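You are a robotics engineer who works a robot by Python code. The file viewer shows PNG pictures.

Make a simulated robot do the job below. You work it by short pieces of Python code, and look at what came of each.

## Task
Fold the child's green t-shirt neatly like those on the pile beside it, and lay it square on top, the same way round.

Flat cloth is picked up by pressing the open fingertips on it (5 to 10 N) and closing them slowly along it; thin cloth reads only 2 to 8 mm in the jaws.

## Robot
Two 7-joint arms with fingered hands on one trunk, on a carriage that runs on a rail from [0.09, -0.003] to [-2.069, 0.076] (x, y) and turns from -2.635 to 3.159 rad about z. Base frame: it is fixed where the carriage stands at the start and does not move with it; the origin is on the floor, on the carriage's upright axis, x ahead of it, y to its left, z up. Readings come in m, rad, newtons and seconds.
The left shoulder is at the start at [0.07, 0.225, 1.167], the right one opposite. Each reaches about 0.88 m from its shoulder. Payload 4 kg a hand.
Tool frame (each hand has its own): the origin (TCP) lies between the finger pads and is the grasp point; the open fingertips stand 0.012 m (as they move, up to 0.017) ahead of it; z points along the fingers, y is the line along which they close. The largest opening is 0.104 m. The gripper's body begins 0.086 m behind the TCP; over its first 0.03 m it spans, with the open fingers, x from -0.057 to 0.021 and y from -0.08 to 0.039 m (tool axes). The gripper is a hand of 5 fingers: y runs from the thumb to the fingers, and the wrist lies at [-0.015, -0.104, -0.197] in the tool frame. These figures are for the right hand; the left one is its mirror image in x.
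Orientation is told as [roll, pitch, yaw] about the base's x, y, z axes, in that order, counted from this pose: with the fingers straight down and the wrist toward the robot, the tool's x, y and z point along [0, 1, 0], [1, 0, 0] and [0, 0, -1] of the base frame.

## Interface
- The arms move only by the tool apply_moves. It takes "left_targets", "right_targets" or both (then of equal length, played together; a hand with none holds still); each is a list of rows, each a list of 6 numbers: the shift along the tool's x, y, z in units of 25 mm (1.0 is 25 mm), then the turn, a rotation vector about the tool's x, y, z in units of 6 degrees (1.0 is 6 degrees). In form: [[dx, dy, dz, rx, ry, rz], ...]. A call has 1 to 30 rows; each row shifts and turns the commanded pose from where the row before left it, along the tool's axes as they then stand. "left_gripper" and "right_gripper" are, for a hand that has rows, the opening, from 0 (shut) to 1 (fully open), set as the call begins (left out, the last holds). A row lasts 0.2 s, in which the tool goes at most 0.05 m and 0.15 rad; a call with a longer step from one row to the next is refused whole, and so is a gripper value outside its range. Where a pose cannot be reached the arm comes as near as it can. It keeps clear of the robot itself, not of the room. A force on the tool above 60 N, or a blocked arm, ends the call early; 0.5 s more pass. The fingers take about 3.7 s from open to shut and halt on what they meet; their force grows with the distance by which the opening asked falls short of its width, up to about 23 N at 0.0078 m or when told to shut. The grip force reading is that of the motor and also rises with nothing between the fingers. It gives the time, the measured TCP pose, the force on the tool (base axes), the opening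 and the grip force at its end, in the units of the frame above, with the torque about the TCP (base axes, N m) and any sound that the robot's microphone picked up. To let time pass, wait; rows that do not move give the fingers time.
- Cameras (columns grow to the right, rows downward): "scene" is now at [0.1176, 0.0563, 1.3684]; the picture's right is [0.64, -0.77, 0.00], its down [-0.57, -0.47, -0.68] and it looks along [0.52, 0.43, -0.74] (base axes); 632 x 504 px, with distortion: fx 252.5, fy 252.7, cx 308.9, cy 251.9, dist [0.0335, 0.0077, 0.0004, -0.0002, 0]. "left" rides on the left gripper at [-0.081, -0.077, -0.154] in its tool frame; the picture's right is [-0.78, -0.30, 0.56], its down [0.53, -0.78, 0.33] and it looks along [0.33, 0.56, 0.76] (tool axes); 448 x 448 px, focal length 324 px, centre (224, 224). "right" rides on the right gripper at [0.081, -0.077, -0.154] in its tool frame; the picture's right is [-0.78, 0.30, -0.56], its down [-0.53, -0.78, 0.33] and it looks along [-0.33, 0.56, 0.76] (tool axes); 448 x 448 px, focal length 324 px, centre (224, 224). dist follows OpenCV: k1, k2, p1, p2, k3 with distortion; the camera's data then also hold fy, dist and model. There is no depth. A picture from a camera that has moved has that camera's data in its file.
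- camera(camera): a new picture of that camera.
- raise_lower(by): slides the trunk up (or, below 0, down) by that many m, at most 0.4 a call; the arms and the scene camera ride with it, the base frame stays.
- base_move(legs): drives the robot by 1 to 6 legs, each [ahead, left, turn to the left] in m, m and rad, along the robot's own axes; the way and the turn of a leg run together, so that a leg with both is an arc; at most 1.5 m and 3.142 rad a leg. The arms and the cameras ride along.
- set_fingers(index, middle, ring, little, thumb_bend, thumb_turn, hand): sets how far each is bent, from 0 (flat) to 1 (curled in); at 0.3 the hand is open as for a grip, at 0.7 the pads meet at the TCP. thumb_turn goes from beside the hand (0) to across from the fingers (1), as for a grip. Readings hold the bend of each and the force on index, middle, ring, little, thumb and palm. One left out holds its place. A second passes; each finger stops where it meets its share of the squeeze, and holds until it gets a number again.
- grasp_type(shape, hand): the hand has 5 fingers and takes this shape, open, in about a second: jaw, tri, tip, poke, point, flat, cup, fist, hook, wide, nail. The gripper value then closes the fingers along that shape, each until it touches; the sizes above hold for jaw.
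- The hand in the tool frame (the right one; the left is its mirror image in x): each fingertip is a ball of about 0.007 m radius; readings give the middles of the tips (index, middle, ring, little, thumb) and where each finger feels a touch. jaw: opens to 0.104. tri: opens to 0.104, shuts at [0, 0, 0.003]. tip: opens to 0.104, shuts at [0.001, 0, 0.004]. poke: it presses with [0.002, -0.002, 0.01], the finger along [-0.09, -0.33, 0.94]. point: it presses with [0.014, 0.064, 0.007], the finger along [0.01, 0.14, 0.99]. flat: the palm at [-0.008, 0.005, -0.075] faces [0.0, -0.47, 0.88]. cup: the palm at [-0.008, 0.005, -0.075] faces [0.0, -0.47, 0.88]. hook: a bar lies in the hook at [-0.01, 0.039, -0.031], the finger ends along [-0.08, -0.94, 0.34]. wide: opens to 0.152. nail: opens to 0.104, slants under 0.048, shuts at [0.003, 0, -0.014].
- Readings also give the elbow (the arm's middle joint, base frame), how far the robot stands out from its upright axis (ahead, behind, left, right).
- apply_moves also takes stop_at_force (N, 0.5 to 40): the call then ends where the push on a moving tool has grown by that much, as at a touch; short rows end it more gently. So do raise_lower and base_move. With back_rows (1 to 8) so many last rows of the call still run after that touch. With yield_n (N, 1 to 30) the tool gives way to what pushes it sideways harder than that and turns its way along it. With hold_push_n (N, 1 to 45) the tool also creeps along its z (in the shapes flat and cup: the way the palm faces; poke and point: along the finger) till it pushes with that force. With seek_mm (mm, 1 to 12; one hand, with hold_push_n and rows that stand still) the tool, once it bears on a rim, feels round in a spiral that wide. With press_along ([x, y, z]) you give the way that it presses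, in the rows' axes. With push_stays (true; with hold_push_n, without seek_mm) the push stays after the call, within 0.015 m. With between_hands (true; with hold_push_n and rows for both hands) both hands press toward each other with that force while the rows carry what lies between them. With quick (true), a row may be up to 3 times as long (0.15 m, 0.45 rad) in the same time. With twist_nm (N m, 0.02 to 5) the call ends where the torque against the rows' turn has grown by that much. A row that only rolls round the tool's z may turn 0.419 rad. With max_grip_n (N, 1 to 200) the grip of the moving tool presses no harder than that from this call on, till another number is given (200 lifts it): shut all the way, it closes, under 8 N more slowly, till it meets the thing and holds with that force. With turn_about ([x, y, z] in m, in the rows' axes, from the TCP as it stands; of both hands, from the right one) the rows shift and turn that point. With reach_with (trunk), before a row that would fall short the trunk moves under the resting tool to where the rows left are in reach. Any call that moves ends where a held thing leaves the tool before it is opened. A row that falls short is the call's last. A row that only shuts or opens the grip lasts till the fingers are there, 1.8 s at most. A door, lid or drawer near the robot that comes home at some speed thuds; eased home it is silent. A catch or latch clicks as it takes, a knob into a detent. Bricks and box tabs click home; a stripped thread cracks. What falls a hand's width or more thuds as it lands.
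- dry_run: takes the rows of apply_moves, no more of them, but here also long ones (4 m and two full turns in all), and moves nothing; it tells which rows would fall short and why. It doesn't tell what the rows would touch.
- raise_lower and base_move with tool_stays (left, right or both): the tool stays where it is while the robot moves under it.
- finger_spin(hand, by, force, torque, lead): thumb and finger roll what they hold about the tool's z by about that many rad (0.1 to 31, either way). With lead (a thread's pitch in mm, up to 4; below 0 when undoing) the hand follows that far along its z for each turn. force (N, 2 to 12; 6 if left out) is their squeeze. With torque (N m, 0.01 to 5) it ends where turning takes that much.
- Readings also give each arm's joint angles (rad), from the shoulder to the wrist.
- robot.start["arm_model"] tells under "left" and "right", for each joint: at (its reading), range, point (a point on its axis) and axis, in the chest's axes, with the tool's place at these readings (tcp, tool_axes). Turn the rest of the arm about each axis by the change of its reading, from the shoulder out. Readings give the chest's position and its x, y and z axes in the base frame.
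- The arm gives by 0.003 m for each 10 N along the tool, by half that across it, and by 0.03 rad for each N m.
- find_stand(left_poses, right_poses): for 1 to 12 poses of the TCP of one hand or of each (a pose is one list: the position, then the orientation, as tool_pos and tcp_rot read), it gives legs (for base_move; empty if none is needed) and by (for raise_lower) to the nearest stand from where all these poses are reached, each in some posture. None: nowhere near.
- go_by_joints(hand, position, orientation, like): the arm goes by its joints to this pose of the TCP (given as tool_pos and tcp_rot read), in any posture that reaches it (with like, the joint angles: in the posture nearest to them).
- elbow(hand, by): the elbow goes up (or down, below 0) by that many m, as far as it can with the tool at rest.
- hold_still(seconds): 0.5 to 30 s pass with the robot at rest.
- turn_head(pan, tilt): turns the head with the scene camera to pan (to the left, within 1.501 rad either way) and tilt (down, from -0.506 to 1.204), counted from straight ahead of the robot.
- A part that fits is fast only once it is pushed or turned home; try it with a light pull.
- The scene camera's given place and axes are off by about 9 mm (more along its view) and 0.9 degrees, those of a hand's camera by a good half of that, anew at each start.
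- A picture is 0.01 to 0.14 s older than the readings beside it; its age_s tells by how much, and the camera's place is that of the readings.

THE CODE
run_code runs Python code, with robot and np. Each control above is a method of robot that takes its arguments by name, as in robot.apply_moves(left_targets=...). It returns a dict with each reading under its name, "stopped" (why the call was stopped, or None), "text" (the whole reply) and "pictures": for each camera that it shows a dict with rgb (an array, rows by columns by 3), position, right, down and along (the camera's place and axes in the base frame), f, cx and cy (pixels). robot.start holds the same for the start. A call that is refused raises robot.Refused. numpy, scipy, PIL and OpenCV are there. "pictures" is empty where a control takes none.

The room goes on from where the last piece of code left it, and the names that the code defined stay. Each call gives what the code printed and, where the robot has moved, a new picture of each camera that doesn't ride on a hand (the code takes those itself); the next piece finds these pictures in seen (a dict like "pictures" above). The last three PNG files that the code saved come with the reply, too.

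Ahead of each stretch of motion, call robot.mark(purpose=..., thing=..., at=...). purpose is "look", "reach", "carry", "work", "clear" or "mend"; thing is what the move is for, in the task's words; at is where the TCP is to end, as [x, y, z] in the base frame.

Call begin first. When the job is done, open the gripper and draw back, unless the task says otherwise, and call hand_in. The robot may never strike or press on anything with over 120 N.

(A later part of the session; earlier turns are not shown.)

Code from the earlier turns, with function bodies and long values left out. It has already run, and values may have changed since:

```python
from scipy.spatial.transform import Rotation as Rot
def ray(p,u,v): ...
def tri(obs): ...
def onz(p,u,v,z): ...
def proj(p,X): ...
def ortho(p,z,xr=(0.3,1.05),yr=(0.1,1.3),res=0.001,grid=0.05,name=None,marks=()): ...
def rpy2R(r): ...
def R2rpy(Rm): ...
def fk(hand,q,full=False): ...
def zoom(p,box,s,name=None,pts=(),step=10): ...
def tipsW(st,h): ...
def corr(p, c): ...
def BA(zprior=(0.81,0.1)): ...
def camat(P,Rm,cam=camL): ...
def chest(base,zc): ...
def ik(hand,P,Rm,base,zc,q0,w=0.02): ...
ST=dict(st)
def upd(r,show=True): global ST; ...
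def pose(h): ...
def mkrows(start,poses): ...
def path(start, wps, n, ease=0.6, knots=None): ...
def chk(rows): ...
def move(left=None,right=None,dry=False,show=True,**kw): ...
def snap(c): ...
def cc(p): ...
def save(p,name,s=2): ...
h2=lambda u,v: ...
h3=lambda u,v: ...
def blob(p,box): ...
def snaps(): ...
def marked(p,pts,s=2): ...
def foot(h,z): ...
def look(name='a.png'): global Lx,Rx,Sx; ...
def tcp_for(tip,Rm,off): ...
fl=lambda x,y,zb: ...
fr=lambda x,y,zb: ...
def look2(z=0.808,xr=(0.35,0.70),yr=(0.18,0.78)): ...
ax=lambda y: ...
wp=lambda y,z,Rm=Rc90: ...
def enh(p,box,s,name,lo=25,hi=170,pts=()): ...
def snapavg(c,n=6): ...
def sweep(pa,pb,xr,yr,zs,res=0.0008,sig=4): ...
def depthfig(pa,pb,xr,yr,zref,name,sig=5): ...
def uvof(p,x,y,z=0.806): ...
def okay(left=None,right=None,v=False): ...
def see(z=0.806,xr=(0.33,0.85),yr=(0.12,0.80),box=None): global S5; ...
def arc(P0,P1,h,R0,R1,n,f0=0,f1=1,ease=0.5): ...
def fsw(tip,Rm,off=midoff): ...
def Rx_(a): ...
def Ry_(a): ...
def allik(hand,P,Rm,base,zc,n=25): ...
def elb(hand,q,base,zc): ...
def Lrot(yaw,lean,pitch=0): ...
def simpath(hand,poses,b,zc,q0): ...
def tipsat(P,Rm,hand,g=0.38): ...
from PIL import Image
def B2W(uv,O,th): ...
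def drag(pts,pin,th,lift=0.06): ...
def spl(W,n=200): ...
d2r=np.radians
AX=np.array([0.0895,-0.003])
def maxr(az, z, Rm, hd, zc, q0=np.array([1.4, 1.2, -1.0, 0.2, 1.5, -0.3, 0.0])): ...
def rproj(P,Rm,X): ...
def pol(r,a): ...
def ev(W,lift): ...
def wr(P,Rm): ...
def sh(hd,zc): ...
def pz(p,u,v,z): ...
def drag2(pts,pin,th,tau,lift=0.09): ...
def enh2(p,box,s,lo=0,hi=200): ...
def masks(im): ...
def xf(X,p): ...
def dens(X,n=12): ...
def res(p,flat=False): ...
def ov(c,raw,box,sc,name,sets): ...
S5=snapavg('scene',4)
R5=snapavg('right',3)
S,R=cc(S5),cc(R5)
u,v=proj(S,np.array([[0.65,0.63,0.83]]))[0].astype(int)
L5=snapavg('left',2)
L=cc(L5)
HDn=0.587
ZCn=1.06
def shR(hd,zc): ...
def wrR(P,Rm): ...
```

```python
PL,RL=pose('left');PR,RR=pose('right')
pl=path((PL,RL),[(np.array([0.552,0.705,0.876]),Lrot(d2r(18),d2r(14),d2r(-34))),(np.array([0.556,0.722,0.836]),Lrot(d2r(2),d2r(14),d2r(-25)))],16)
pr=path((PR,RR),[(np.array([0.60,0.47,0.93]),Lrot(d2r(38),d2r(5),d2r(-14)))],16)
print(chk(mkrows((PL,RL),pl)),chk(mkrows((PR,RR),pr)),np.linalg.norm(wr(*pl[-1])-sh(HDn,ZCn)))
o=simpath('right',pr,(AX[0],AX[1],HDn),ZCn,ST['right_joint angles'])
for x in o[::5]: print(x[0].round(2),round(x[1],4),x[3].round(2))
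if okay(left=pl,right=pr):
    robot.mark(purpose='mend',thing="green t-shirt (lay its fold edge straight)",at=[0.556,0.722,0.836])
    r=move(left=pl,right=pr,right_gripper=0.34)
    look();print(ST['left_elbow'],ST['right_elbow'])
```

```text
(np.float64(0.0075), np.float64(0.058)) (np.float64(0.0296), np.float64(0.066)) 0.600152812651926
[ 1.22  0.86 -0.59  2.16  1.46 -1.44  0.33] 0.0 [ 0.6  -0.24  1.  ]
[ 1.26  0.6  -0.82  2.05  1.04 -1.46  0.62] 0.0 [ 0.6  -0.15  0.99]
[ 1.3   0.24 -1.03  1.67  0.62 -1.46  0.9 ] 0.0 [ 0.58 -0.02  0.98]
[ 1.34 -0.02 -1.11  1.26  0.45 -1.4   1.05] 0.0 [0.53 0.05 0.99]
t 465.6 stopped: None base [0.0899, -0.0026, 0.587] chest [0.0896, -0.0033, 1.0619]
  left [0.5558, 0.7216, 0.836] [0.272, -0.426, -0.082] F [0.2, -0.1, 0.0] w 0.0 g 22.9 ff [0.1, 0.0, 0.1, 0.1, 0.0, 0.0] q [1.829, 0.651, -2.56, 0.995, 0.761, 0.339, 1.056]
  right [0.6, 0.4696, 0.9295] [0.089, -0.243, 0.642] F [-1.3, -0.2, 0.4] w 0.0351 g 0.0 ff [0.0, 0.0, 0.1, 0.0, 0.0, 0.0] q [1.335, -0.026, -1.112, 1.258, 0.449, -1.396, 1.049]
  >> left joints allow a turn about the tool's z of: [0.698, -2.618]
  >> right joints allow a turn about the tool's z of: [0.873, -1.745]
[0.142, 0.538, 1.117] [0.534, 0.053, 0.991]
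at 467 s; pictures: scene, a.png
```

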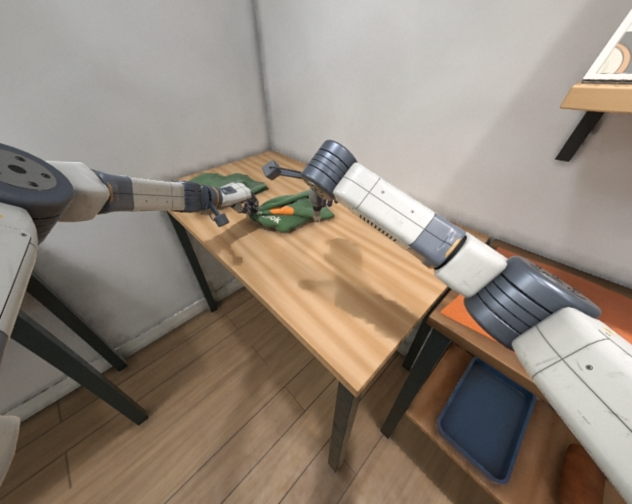

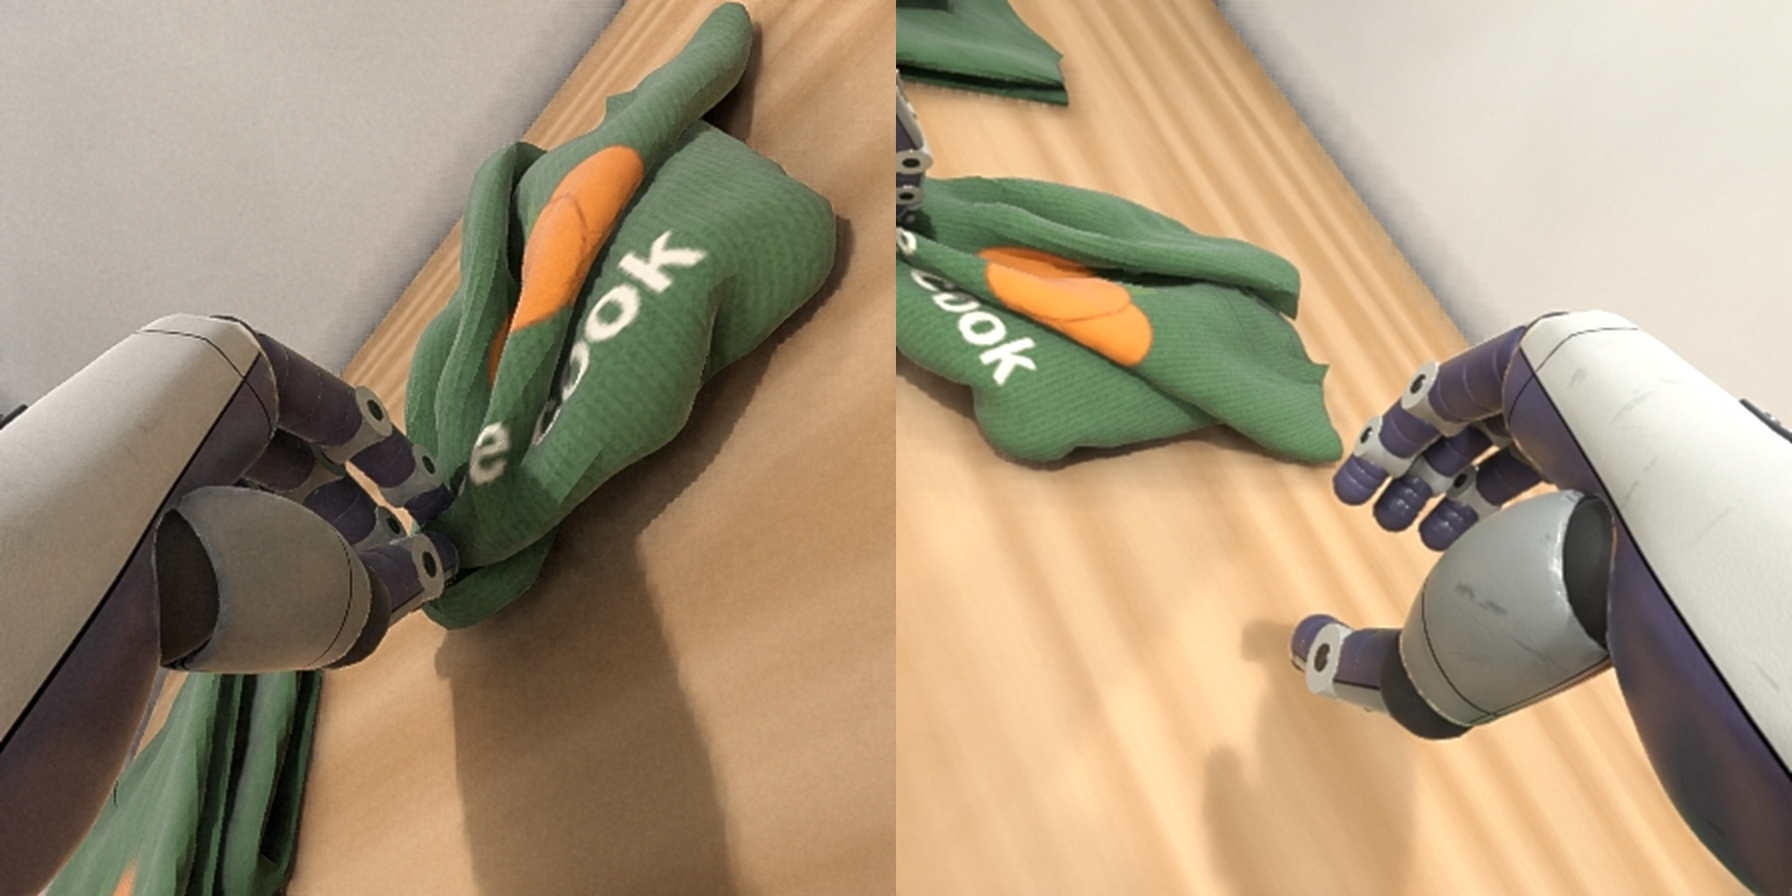

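```python
L5=snapavg('left',2);R5=snapavg('right',2);S5=snapavg('scene',3);S,L,R=cc(S5),cc(L5),cc(R5)
print('k',tri([(L,353,124),(R,71,182)]),tri([(L,336,116),(R,55,193)]))
print('N',tri([(L,417,115),(R,68,231)]))
print('notch',tri([(L,358,175),(R,39,195)]))
o1=ortho(L,0.812,xr=(0.50,0.70),yr=(0.52,0.78),res=0.0004,grid=0.02);o2=ortho(R,0.812,xr=(0.50,0.82),yr=(0.50,0.80),res=0.0004,grid=0.02)
Image.fromarray(o1).save('a.png');Image.fromarray(o2).save('b.png')
def camL(P,Rm): return np.array(P)+Rm@np.array([-0.081,-0.077,-0.154])
def camR(P,Rm): return np.array(P)+Rm@np.array([0.081,-0.077,-0.154])
PL=pose('left')[0]
for a in [(-5,0,-25),(-5,-10,-25),(0,-15,-35),(-10,0,-30),(0,-10,-45)]:
    RLn=Lrot(*d2r(a))
    for b_ in [(25,7,-15),(35,7,-12)]:
        RRn=Lrot(*d2r(b_));P=np.array([0.59,0.61,0.816])
        print(a,b_,np.linalg.norm(wr(PL,RLn)-sh(HDn,ZCn)).round(3),np.linalg.norm(wrR(P,RRn)-shR(HDn,ZCn)).round(3),np.linalg.norm(camL(PL,RLn)-camR(P,RRn)).round(3))
```

```text
k (array([0.5996, 0.6191, 0.829 ]), [np.float64(0.004926627328994012), np.float64(0.004926627328993976)]) (array([0.5833, 0.6146, 0.8392]), [np.float64(0.00500750748868248), np.float64(0.005007507488682536)])
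N (array([0.592 , 0.592 , 0.8051]), [np.float64(0.0016466932220617907), np.float64(0.0016466932220617547)])
notch (array([0.5824, 0.6312, 0.8091]), [np.float64(0.0011300430494982866), np.float64(0.0011300430494984293)])
(-5, 0, -25) (25, 7, -15) 0.644 0.699 0.056
(-5, 0, -25) (35, 7, -12) 0.644 0.691 0.075
(-5, -10, -25) (25, 7, -15) 0.665 0.699 0.068
(-5, -10, -25) (35, 7, -12) 0.665 0.691 0.087
(0, -15, -35) (25, 7, -15) 0.648 0.699 0.073
(0, -15, -35) (35, 7, -12) 0.648 0.691 0.091
(-10, 0, -30) (25, 7, -15) 0.657 0.699 0.078
(-10, 0, -30) (35, 7, -12) 0.657 0.691 0.097
(0, -10, -45) (25, 7, -15) 0.635 0.699 0.089
(0, -10, -45) (35, 7, -12) 0.635 0.691 0.105
at 471 s; pictures: a.png, b.png
```

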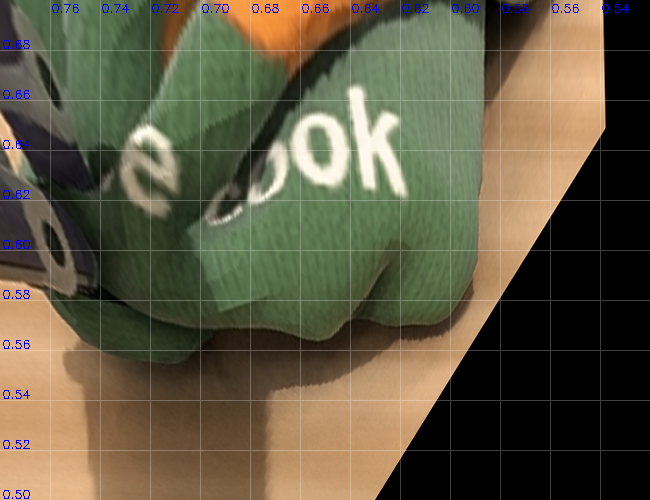

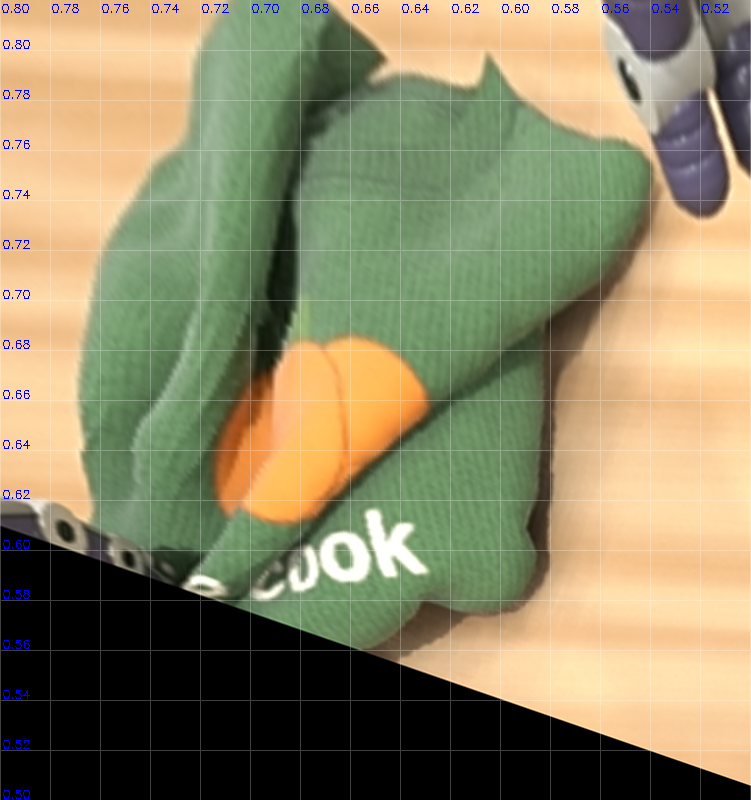

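```python
PL,RL=pose('left');PR,RR=pose('right')
pl=path((PL,RL),[(np.array([0.505,0.672,0.842]),Lrot(d2r(6),d2r(6),d2r(-26))),(np.array([0.445,0.595,0.842]),Lrot(d2r(10),d2r(-3),d2r(-27)))],14)
pr=path((PR,RR),[(np.array([0.555,0.43,0.915]),Lrot(d2r(35),d2r(5),d2r(-10)))],14)
print(chk(mkrows((PL,RL),pl)),chk(mkrows((PR,RR),pr)))
if okay(left=pl,right=pr):
    robot.mark(purpose='mend',thing="green t-shirt (draw it within reach of both hands)",at=[0.445,0.595,0.842])
    r=move(left=pl,right=pr)
    look();print(ST['left_elbow'],ST['right_elbow'])
```

```text
(np.float64(0.016), np.float64(0.035)) (np.float64(0.0059), np.float64(0.008))
t 477.4 stopped: None base [0.0899, -0.0027, 0.587] chest [0.0897, -0.0032, 1.062]
  left [0.4456, 0.5955, 0.8421] [-0.058, -0.463, 0.204] F [0.5, 0.2, -0.1] w 0.0 g 23.1 ff [0.0, 0.0, 0.0, 0.0, 0.0, 0.0] q [1.817, 1.208, -2.154, 1.796, 0.717, -0.155, 0.97]
  right [0.5549, 0.4302, 0.9152] [0.087, -0.175, 0.6] F [-1.0, -0.3, 0.5] w 0.0351 g 0.0 ff [0.0, 0.0, 0.1, 0.1, 0.0, 0.1] q [1.271, 0.014, -1.108, 1.477, 0.445, -1.597, 1.15]
  >> left joints allow a turn about the tool's z of: [0.175, -2.793]
  >> right joints allow a turn about the tool's z of: [1.222, -2.269]
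[-0.036, 0.558, 1.084] [0.538, 0.039, 0.97]
at 477 s; pictures: scene, a.png
```

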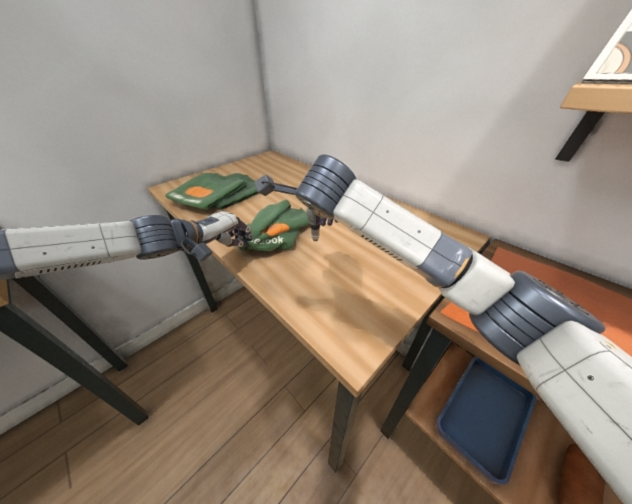

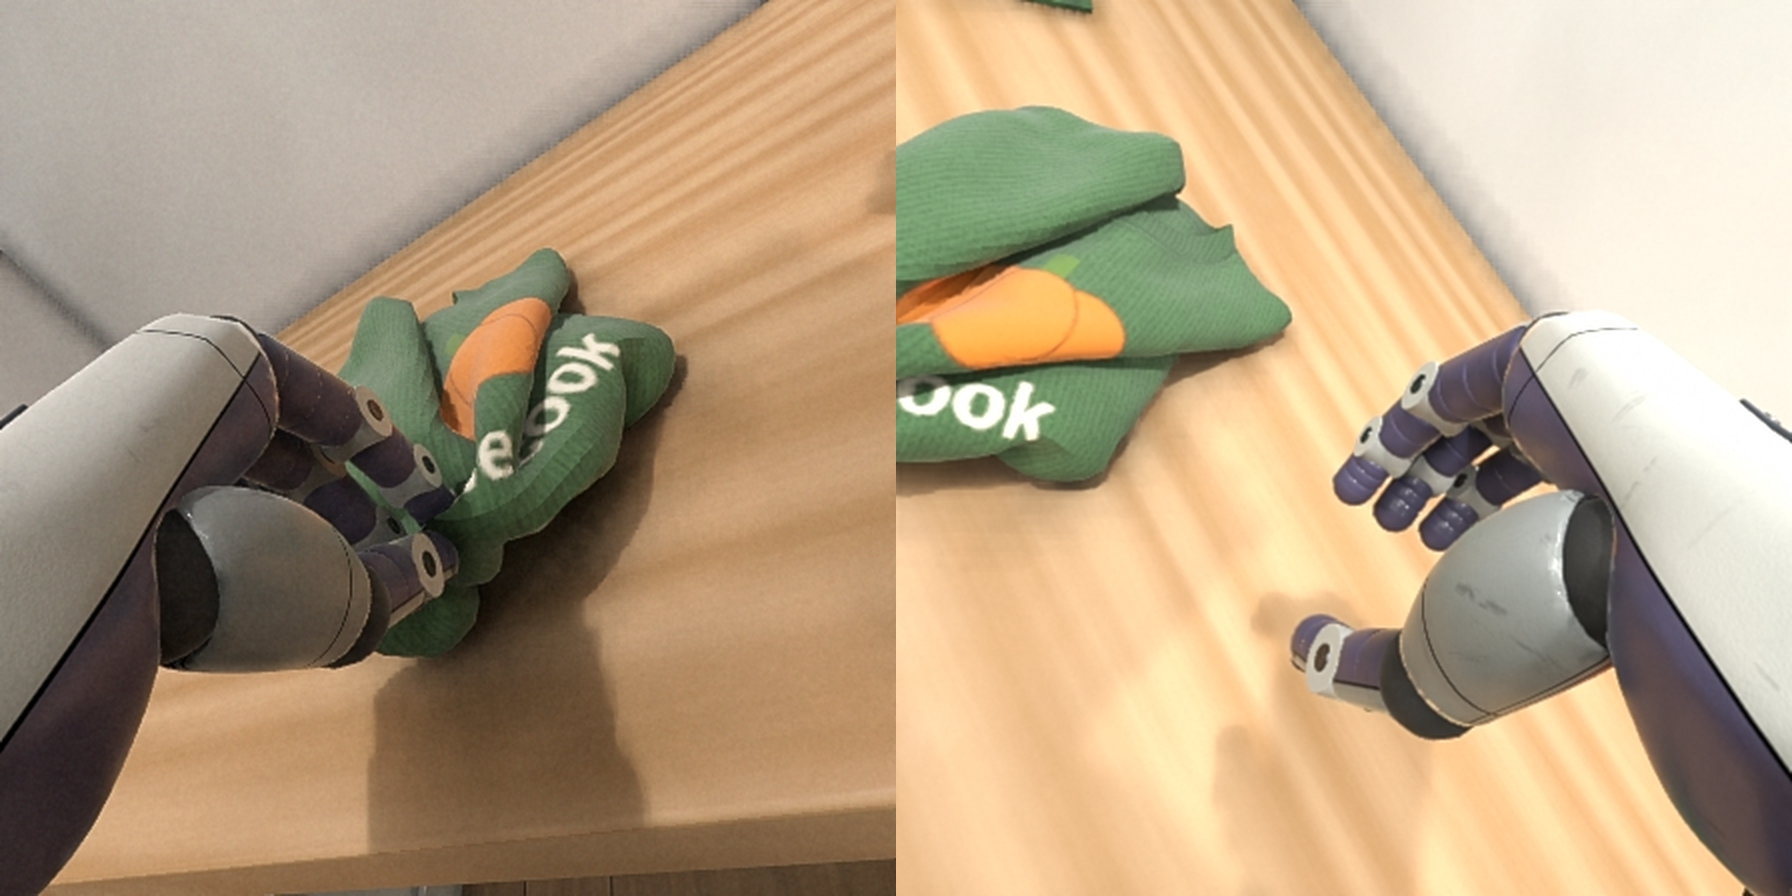

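```python
L5=snapavg('left',2);R5=snapavg('right',2);S5=snapavg('scene',3);S,L,R=cc(S5),cc(L5),cc(R5)
print('k',tri([(L,310,177),(R,72,220)]),tri([(L,298,166),(R,65,191)]))
print('N',tri([(L,335,182),(R,92,240)]))
o1=ortho(L,0.81,xr=(0.42,0.66),yr=(0.48,0.70),res=0.0004,grid=0.02);o2=ortho(R,0.81,xr=(0.44,0.76),yr=(0.48,0.80),res=0.0004,grid=0.02)
Image.fromarray(o1).save('a.png');Image.fromarray(o2).save('b.png')
enh(L5,(160,110,360,340),4,'c.png',lo=0,hi=130)
```

```text
k (array([0.5345, 0.537 , 0.8274]), [np.float64(0.0013285054006621072), np.float64(0.0013285054006622727)]) (array([0.5306, 0.5448, 0.8455]), [np.float64(0.005395866779642368), np.float64(0.005395866779642304)])
N (array([0.5515, 0.5258, 0.8036]), [np.float64(0.0019282903630481038), np.float64(0.0019282903630482137)])
at 477 s; pictures: a.png, b.png, c.png
```

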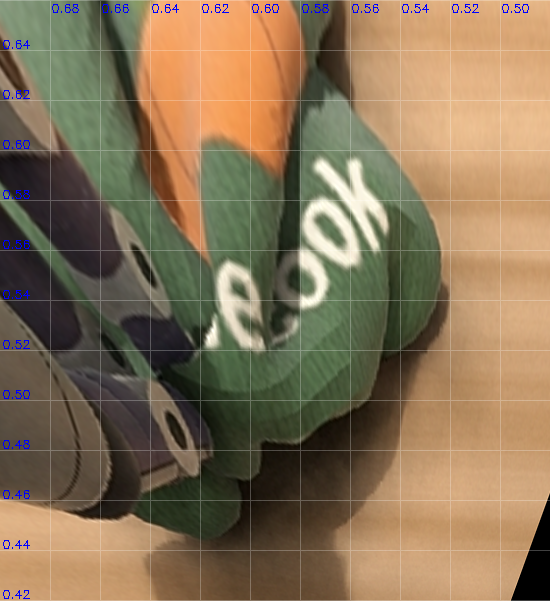

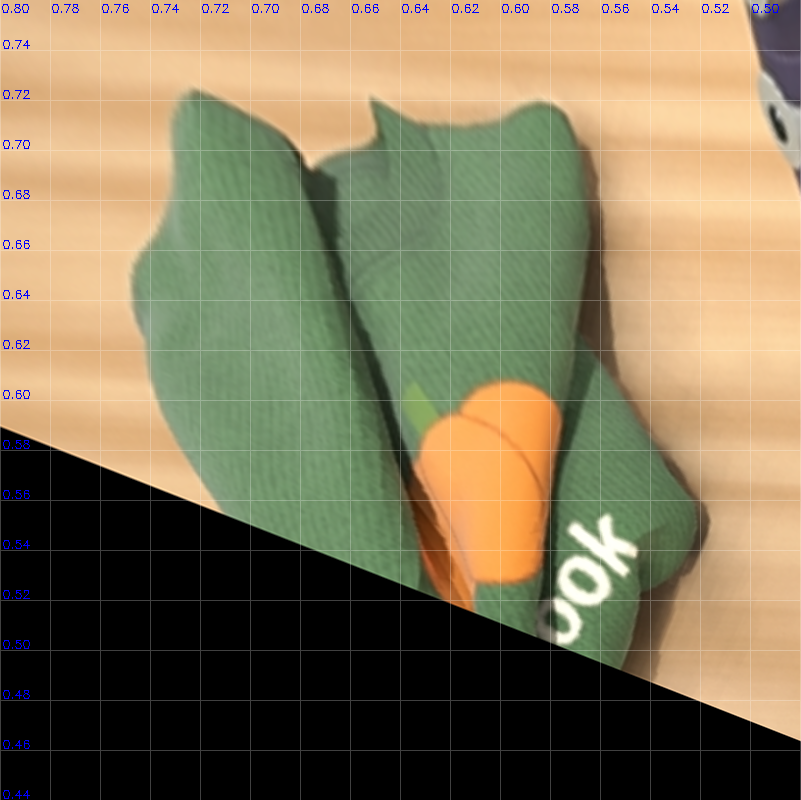

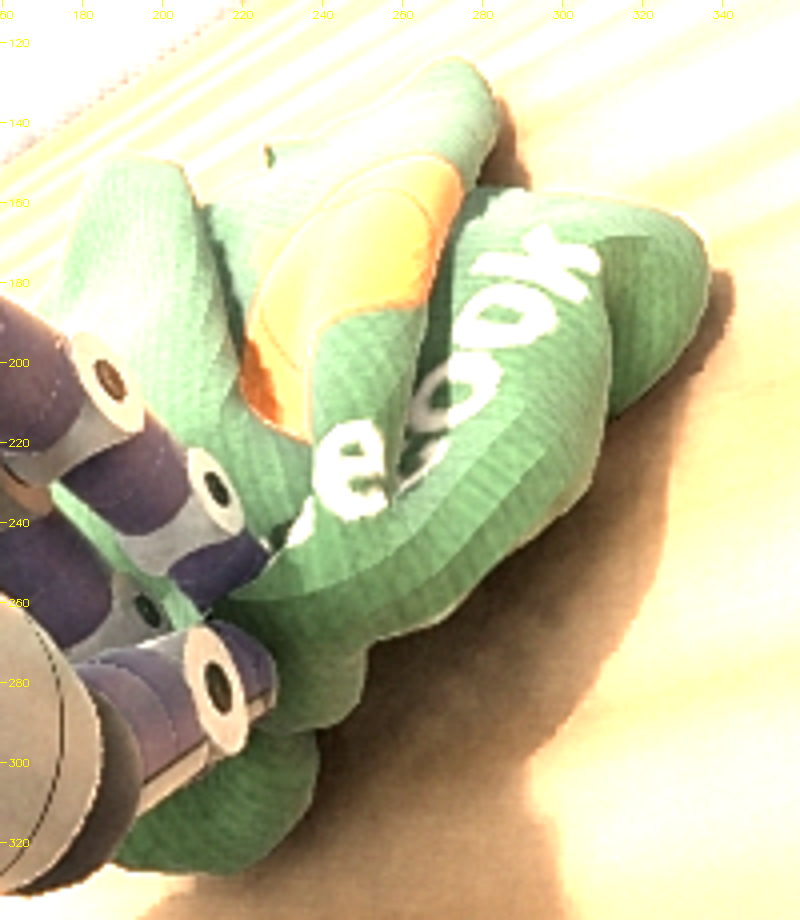

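```python
PR,RR=pose('right')
RpN=Lrot(d2r(68),d2r(0),d2r(-6))
pr=path((PR,RR),[(np.array([0.551,0.505,0.868]),RpN),(np.array([0.551,0.526,0.835]),RpN),(np.array([0.551,0.527,0.8165]),RpN)],14)
print(chk(mkrows((PR,RR),pr)),np.linalg.norm(wrR(*pr[-1])-shR(HDn,ZCn)))
if okay(right=pr):
    robot.mark(purpose='mend',thing="green t-shirt (pinch the near end of its fold)",at=[0.551,0.527,0.815])
    r=move(right=pr)
    r=upd(robot.apply_moves(right_targets=[[0]*6]*4,hold_push_n=6))
    look()
```

```text
(np.float64(0.0185), np.float64(0.072)) 0.6125919750261943
t 480.7 stopped: None base [0.0899, -0.0026, 0.587] chest [0.0894, -0.0035, 1.0623]
  left [0.4456, 0.5954, 0.8426] [-0.058, -0.464, 0.204] F [0.4, 0.4, -0.2] w 0.0 g 23.0 ff [0.0, 0.0, 0.0, 0.0, 0.0, 0.0] q [1.815, 1.208, -2.154, 1.796, 0.717, -0.154, 0.97]
  right [0.5507, 0.5271, 0.8173] [0.003, -0.106, 1.182] F [-1.2, -0.1, 2.3] w 0.0352 g 0.1 ff [0.0, 0.0, 0.1, 0.0, 0.0, 0.0] q [1.405, -0.14, -1.473, 0.892, 0.997, -0.888, 0.562]
  >> right joints allow a turn about the tool's z of: [0.698, -0.698]
t 482.1 stopped: None base [0.0899, -0.0026, 0.587] chest [0.0894, -0.0036, 1.0622]
  left [0.4455, 0.5951, 0.8429] [-0.058, -0.464, 0.204] F [0.4, 0.3, -0.2] w 0.0 g 23.3 ff [0.0, 0.0, 0.0, 0.1, 0.0, 0.1] q [1.817, 1.208, -2.154, 1.796, 0.717, -0.154, 0.97]
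  right [0.5509, 0.5273, 0.8155] [0.003, -0.11, 1.18] F [-0.9, 0.4, 4.5] w 0.0357 g 0.0 ff [0.0, 0.0, 0.1, 0.1, 0.0, 0.0] q [1.401, -0.138, -1.473, 0.892, 0.993, -0.883, 0.565]
  >> right joints allow a turn about the tool's z of: [0.698, -0.698]
at 482 s; pictures: scene, a.png
```

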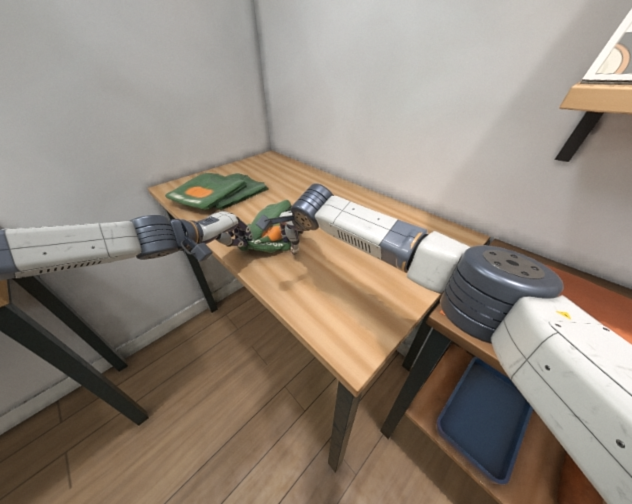

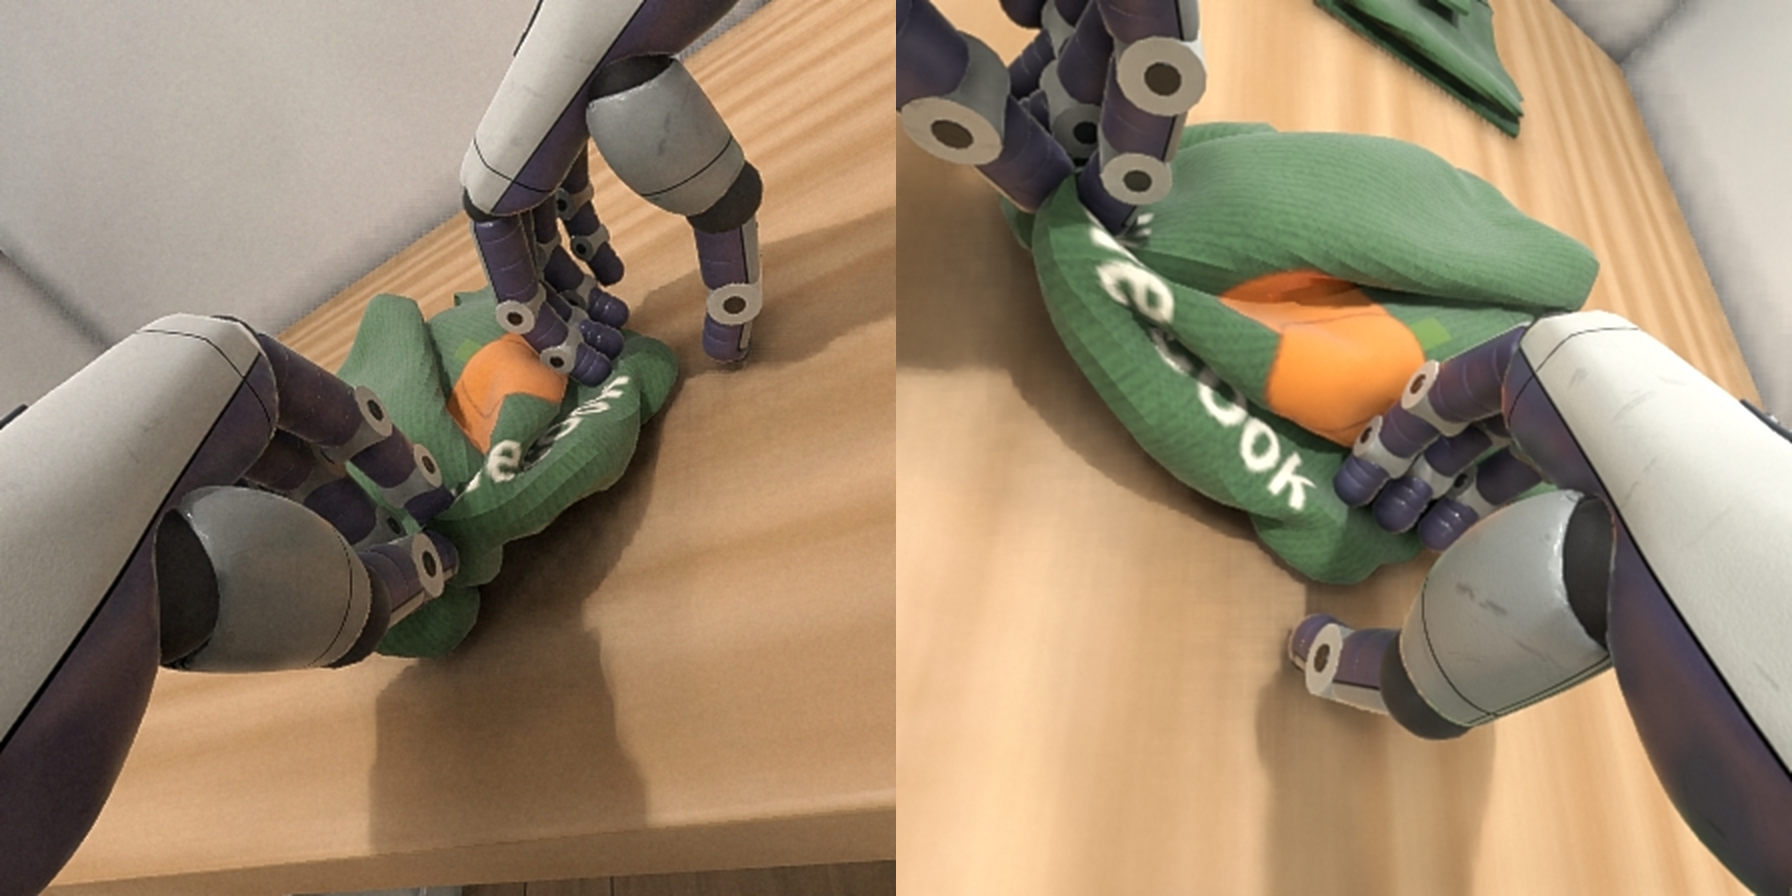

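```python
rows=[[0,0,0,0.25,0,0]]*2+[[0]*6]*7
Rt=pose('right')[1]@Rot.from_rotvec([d2r(3),0,0]).as_matrix();print(R2rpy(Rt))
sg=1 if R2rpy(Rt)[1]>R2rpy(pose('right')[1])[1] else -1
rows=[[0,0,0,0.25*sg,0,0]]*2+[[0]*6]*7
r=upd(robot.apply_moves(right_targets=rows,right_gripper=0,hold_push_n=6))
look()
```

```text
[ 0.003  -0.0576  1.1802]
t 484.4 stopped: None base [0.0899, -0.0027, 0.587] chest [0.0893, -0.0037, 1.0622]
  left [0.4454, 0.595, 0.8429] [-0.058, -0.464, 0.204] F [0.3, 0.0, -0.3] w 0.0 g 23.2 ff [0.0, 0.1, 0.0, 0.0, 0.0, 0.0] q [1.817, 1.208, -2.154, 1.796, 0.717, -0.154, 0.97]
  right [0.5514, 0.5277, 0.815] [0.004, -0.059, 1.18] F [-1.0, -1.2, 4.8] w 0.0 g 23.2 ff [0.0, 0.1, 0.1, 0.0, 0.0, 0.0] q [1.41, -0.18, -1.456, 0.81, 1.051, -0.92, 0.492]
  >> right joints allow a turn about the tool's z of: [0.698, -0.524]
at 484 s; pictures: scene, a.png
```

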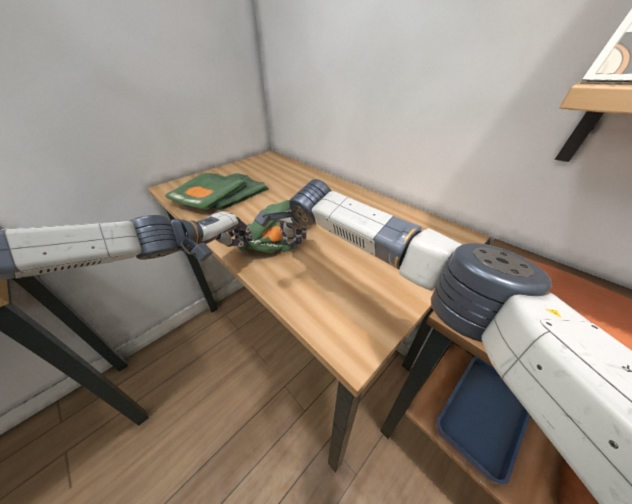

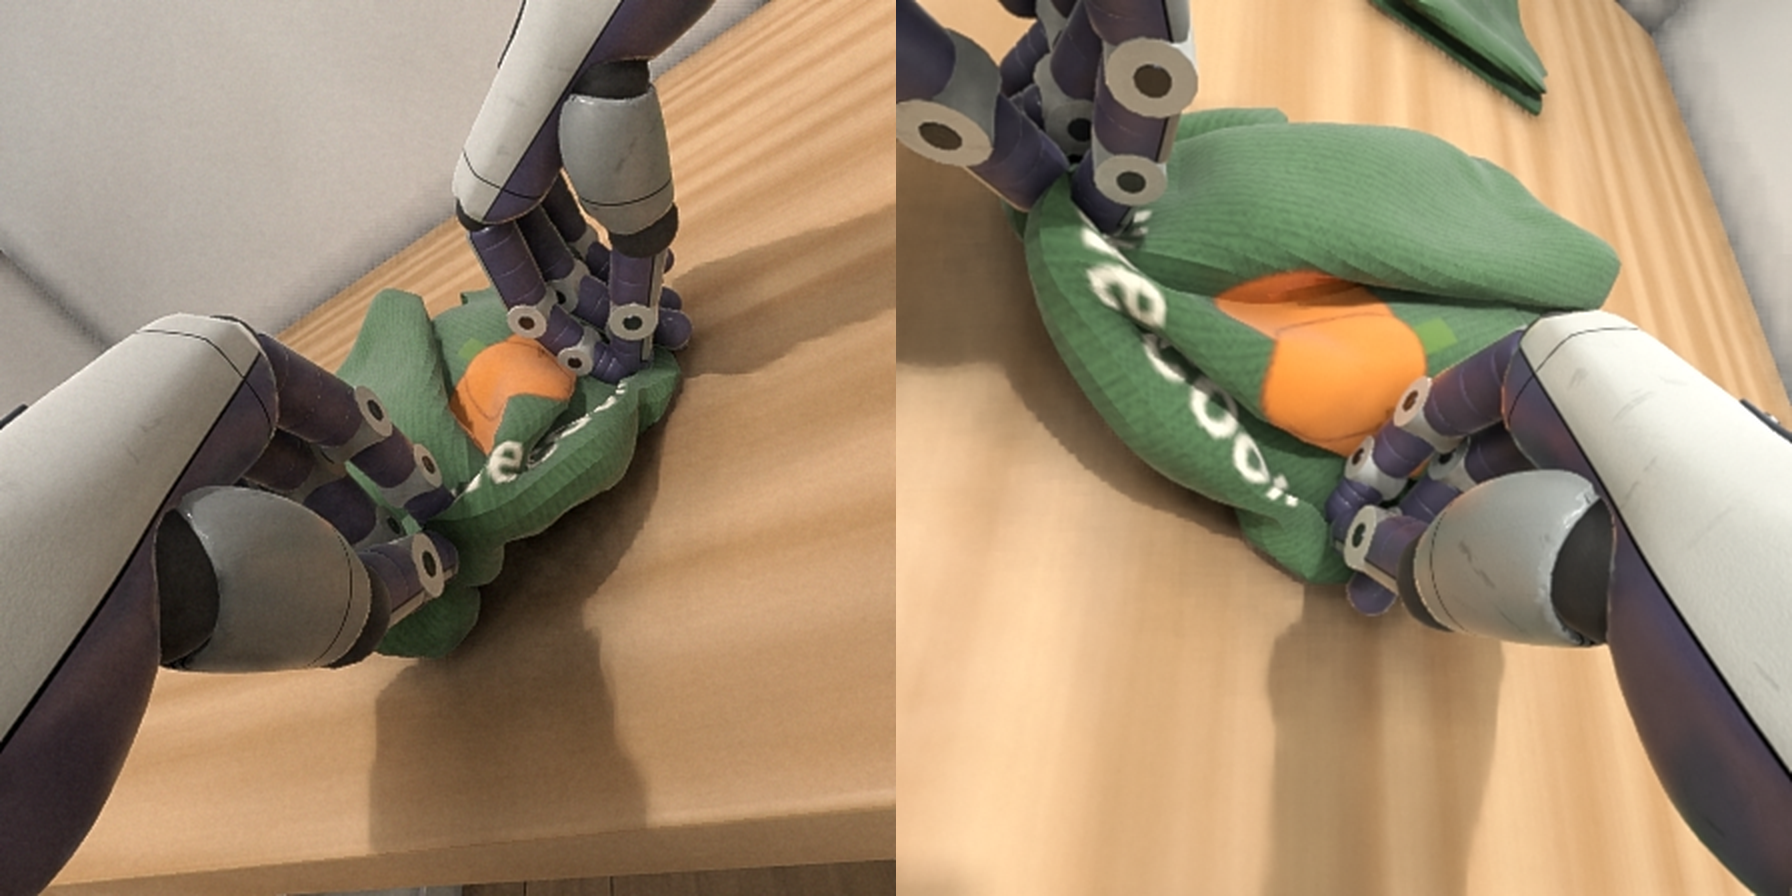

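```python
def pair(M,th,w,aL,aR):
    n=np.array([-np.sin(d2r(th)),np.cos(d2r(th)),0]);M=np.array(M,float)
    return (M+n*w/2,Lrot(*d2r(aL))),(M-n*w/2,Lrot(*d2r(aR)))
def both(W,n,ease=0.6,knots=None):
    if knots is None:
        M=[(pose('left')[0]+pose('right')[0])/2]+[(w[0][0]+w[1][0])/2 for w in W]
        d=np.linalg.norm(np.diff(M,axis=0),axis=1)+0.005;knots=np.r_[0,np.cumsum(d)]/d.sum()
    pl=path(pose('left'),[w[0] for w in W],n,ease,knots);pr=path(pose('right'),[w[1] for w in W],n,ease,knots)
    print('step',chk(mkrows(pose('left'),pl)),chk(mkrows(pose('right'),pr)),'gap',np.round([np.linalg.norm(a[0]-b[0]) for a,b in zip(pl,pr)][::3],3),'cams',round(min(np.linalg.norm(camL(*a)-camR(*b)) for a,b in zip(pl,pr)),3))
    return pl,pr
W=[pair((0.503,0.555,0.865),54,0.134,(12,-6,-27),(66,4,-12)),
   pair((0.535,0.555,0.97),47,0.138,(14,-10,-27),(62,8,-20)),
   pair((0.59,0.51,1.085),38,0.139,(12,-12,-27),(56,12,-25))]
pl,pr=both(W,22)
if okay(left=pl,right=pr):
    robot.mark(purpose='mend',thing="green t-shirt (hang out its pleats)",at=[0.59,0.51,1.085])
    r=move(left=pl,right=pr)
    look();print(ST['left_elbow'],ST['right_elbow'])
```

```text
step (np.float64(0.0191), np.float64(0.017)) (np.float64(0.0166), np.float64(0.046)) gap [0.129 0.133 0.137 0.138 0.138 0.139 0.139 0.139] cams 0.125
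t 489.4 stopped: None base [0.0899, -0.0027, 0.587] chest [0.0896, -0.003, 1.0609]
  left [0.5464, 0.5654, 1.0846] [-0.234, -0.466, 0.316] F [0.3, 0.1, -0.7] w 0.0 g 22.5 ff [0.0, 0.0, 0.0, 0.0, 0.0, 0.1] q [2.161, 0.911, -1.997, 1.543, 1.744, -0.513, 0.421]
  right [0.6333, 0.4571, 1.0828] [0.223, -0.421, 0.892] F [-0.8, -0.6, 0.3] w 0.001 g 2.9 ff [0.0, 0.0, 0.1, 0.1, 0.0, 0.1] q [1.688, 0.223, -1.276, 1.292, 0.979, -0.997, 0.894]
  >> left joints allow a turn about the tool's z of: [1.571, -2.618]
  >> right joints allow a turn about the tool's z of: [1.571, -1.396]
[0.04, 0.542, 1.178] [0.581, -0.016, 1.106]
at 490 s; pictures: scene, a.png
```

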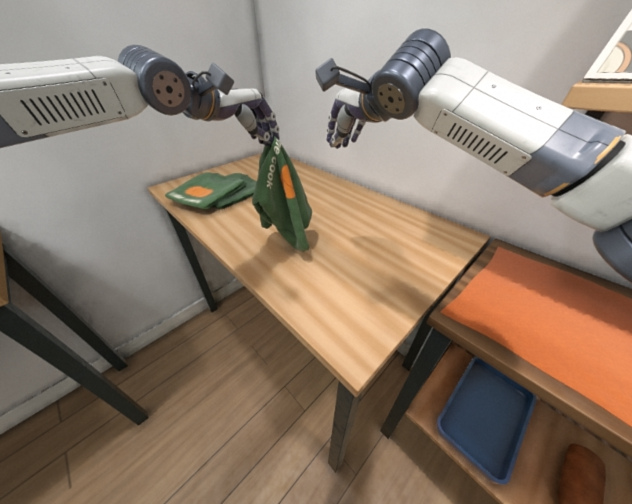

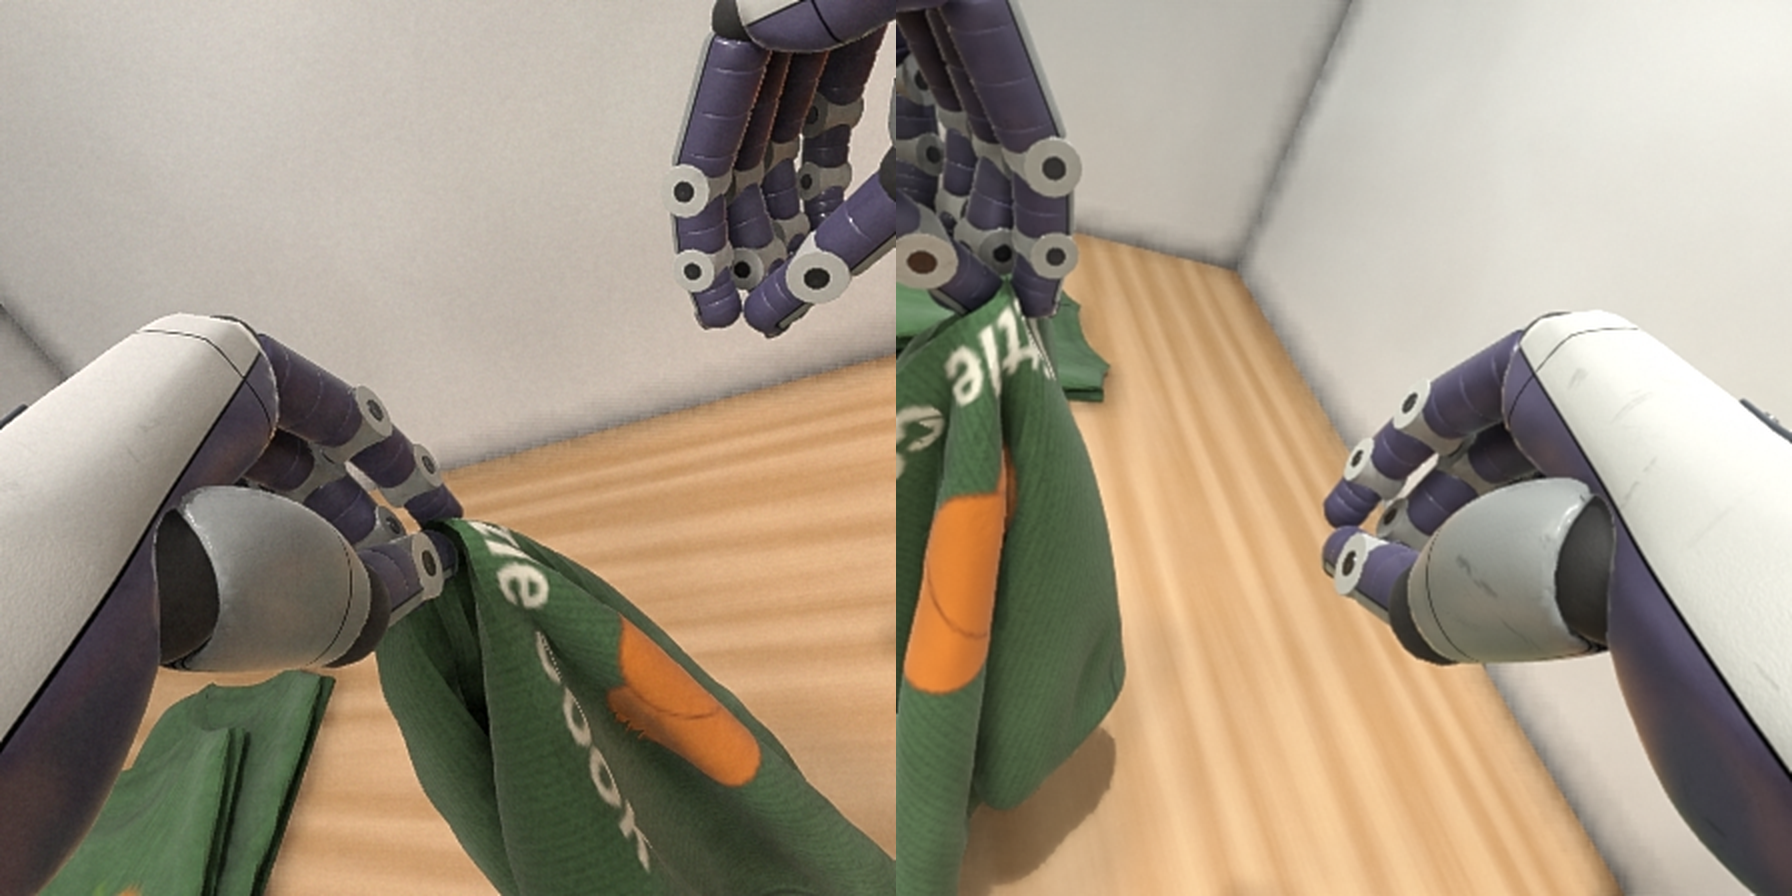

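```python
L5=snapavg('left',2);R5=snapavg('right',2);S5=snapavg('scene',4);S,L,R=cc(S5),cc(L5),cc(R5)
enh(S5,(225,125,335,265),8,'a.png',lo=10,hi=150)
enh(L5,(170,230,448,448),4,'b.png',lo=0,hi=130)
print(S['position'],L['position'])
```

```text
[0.1974 0.0976 1.2624] [0.4269 0.4793 1.1988]
at 491 s; pictures: a.png, b.png
```

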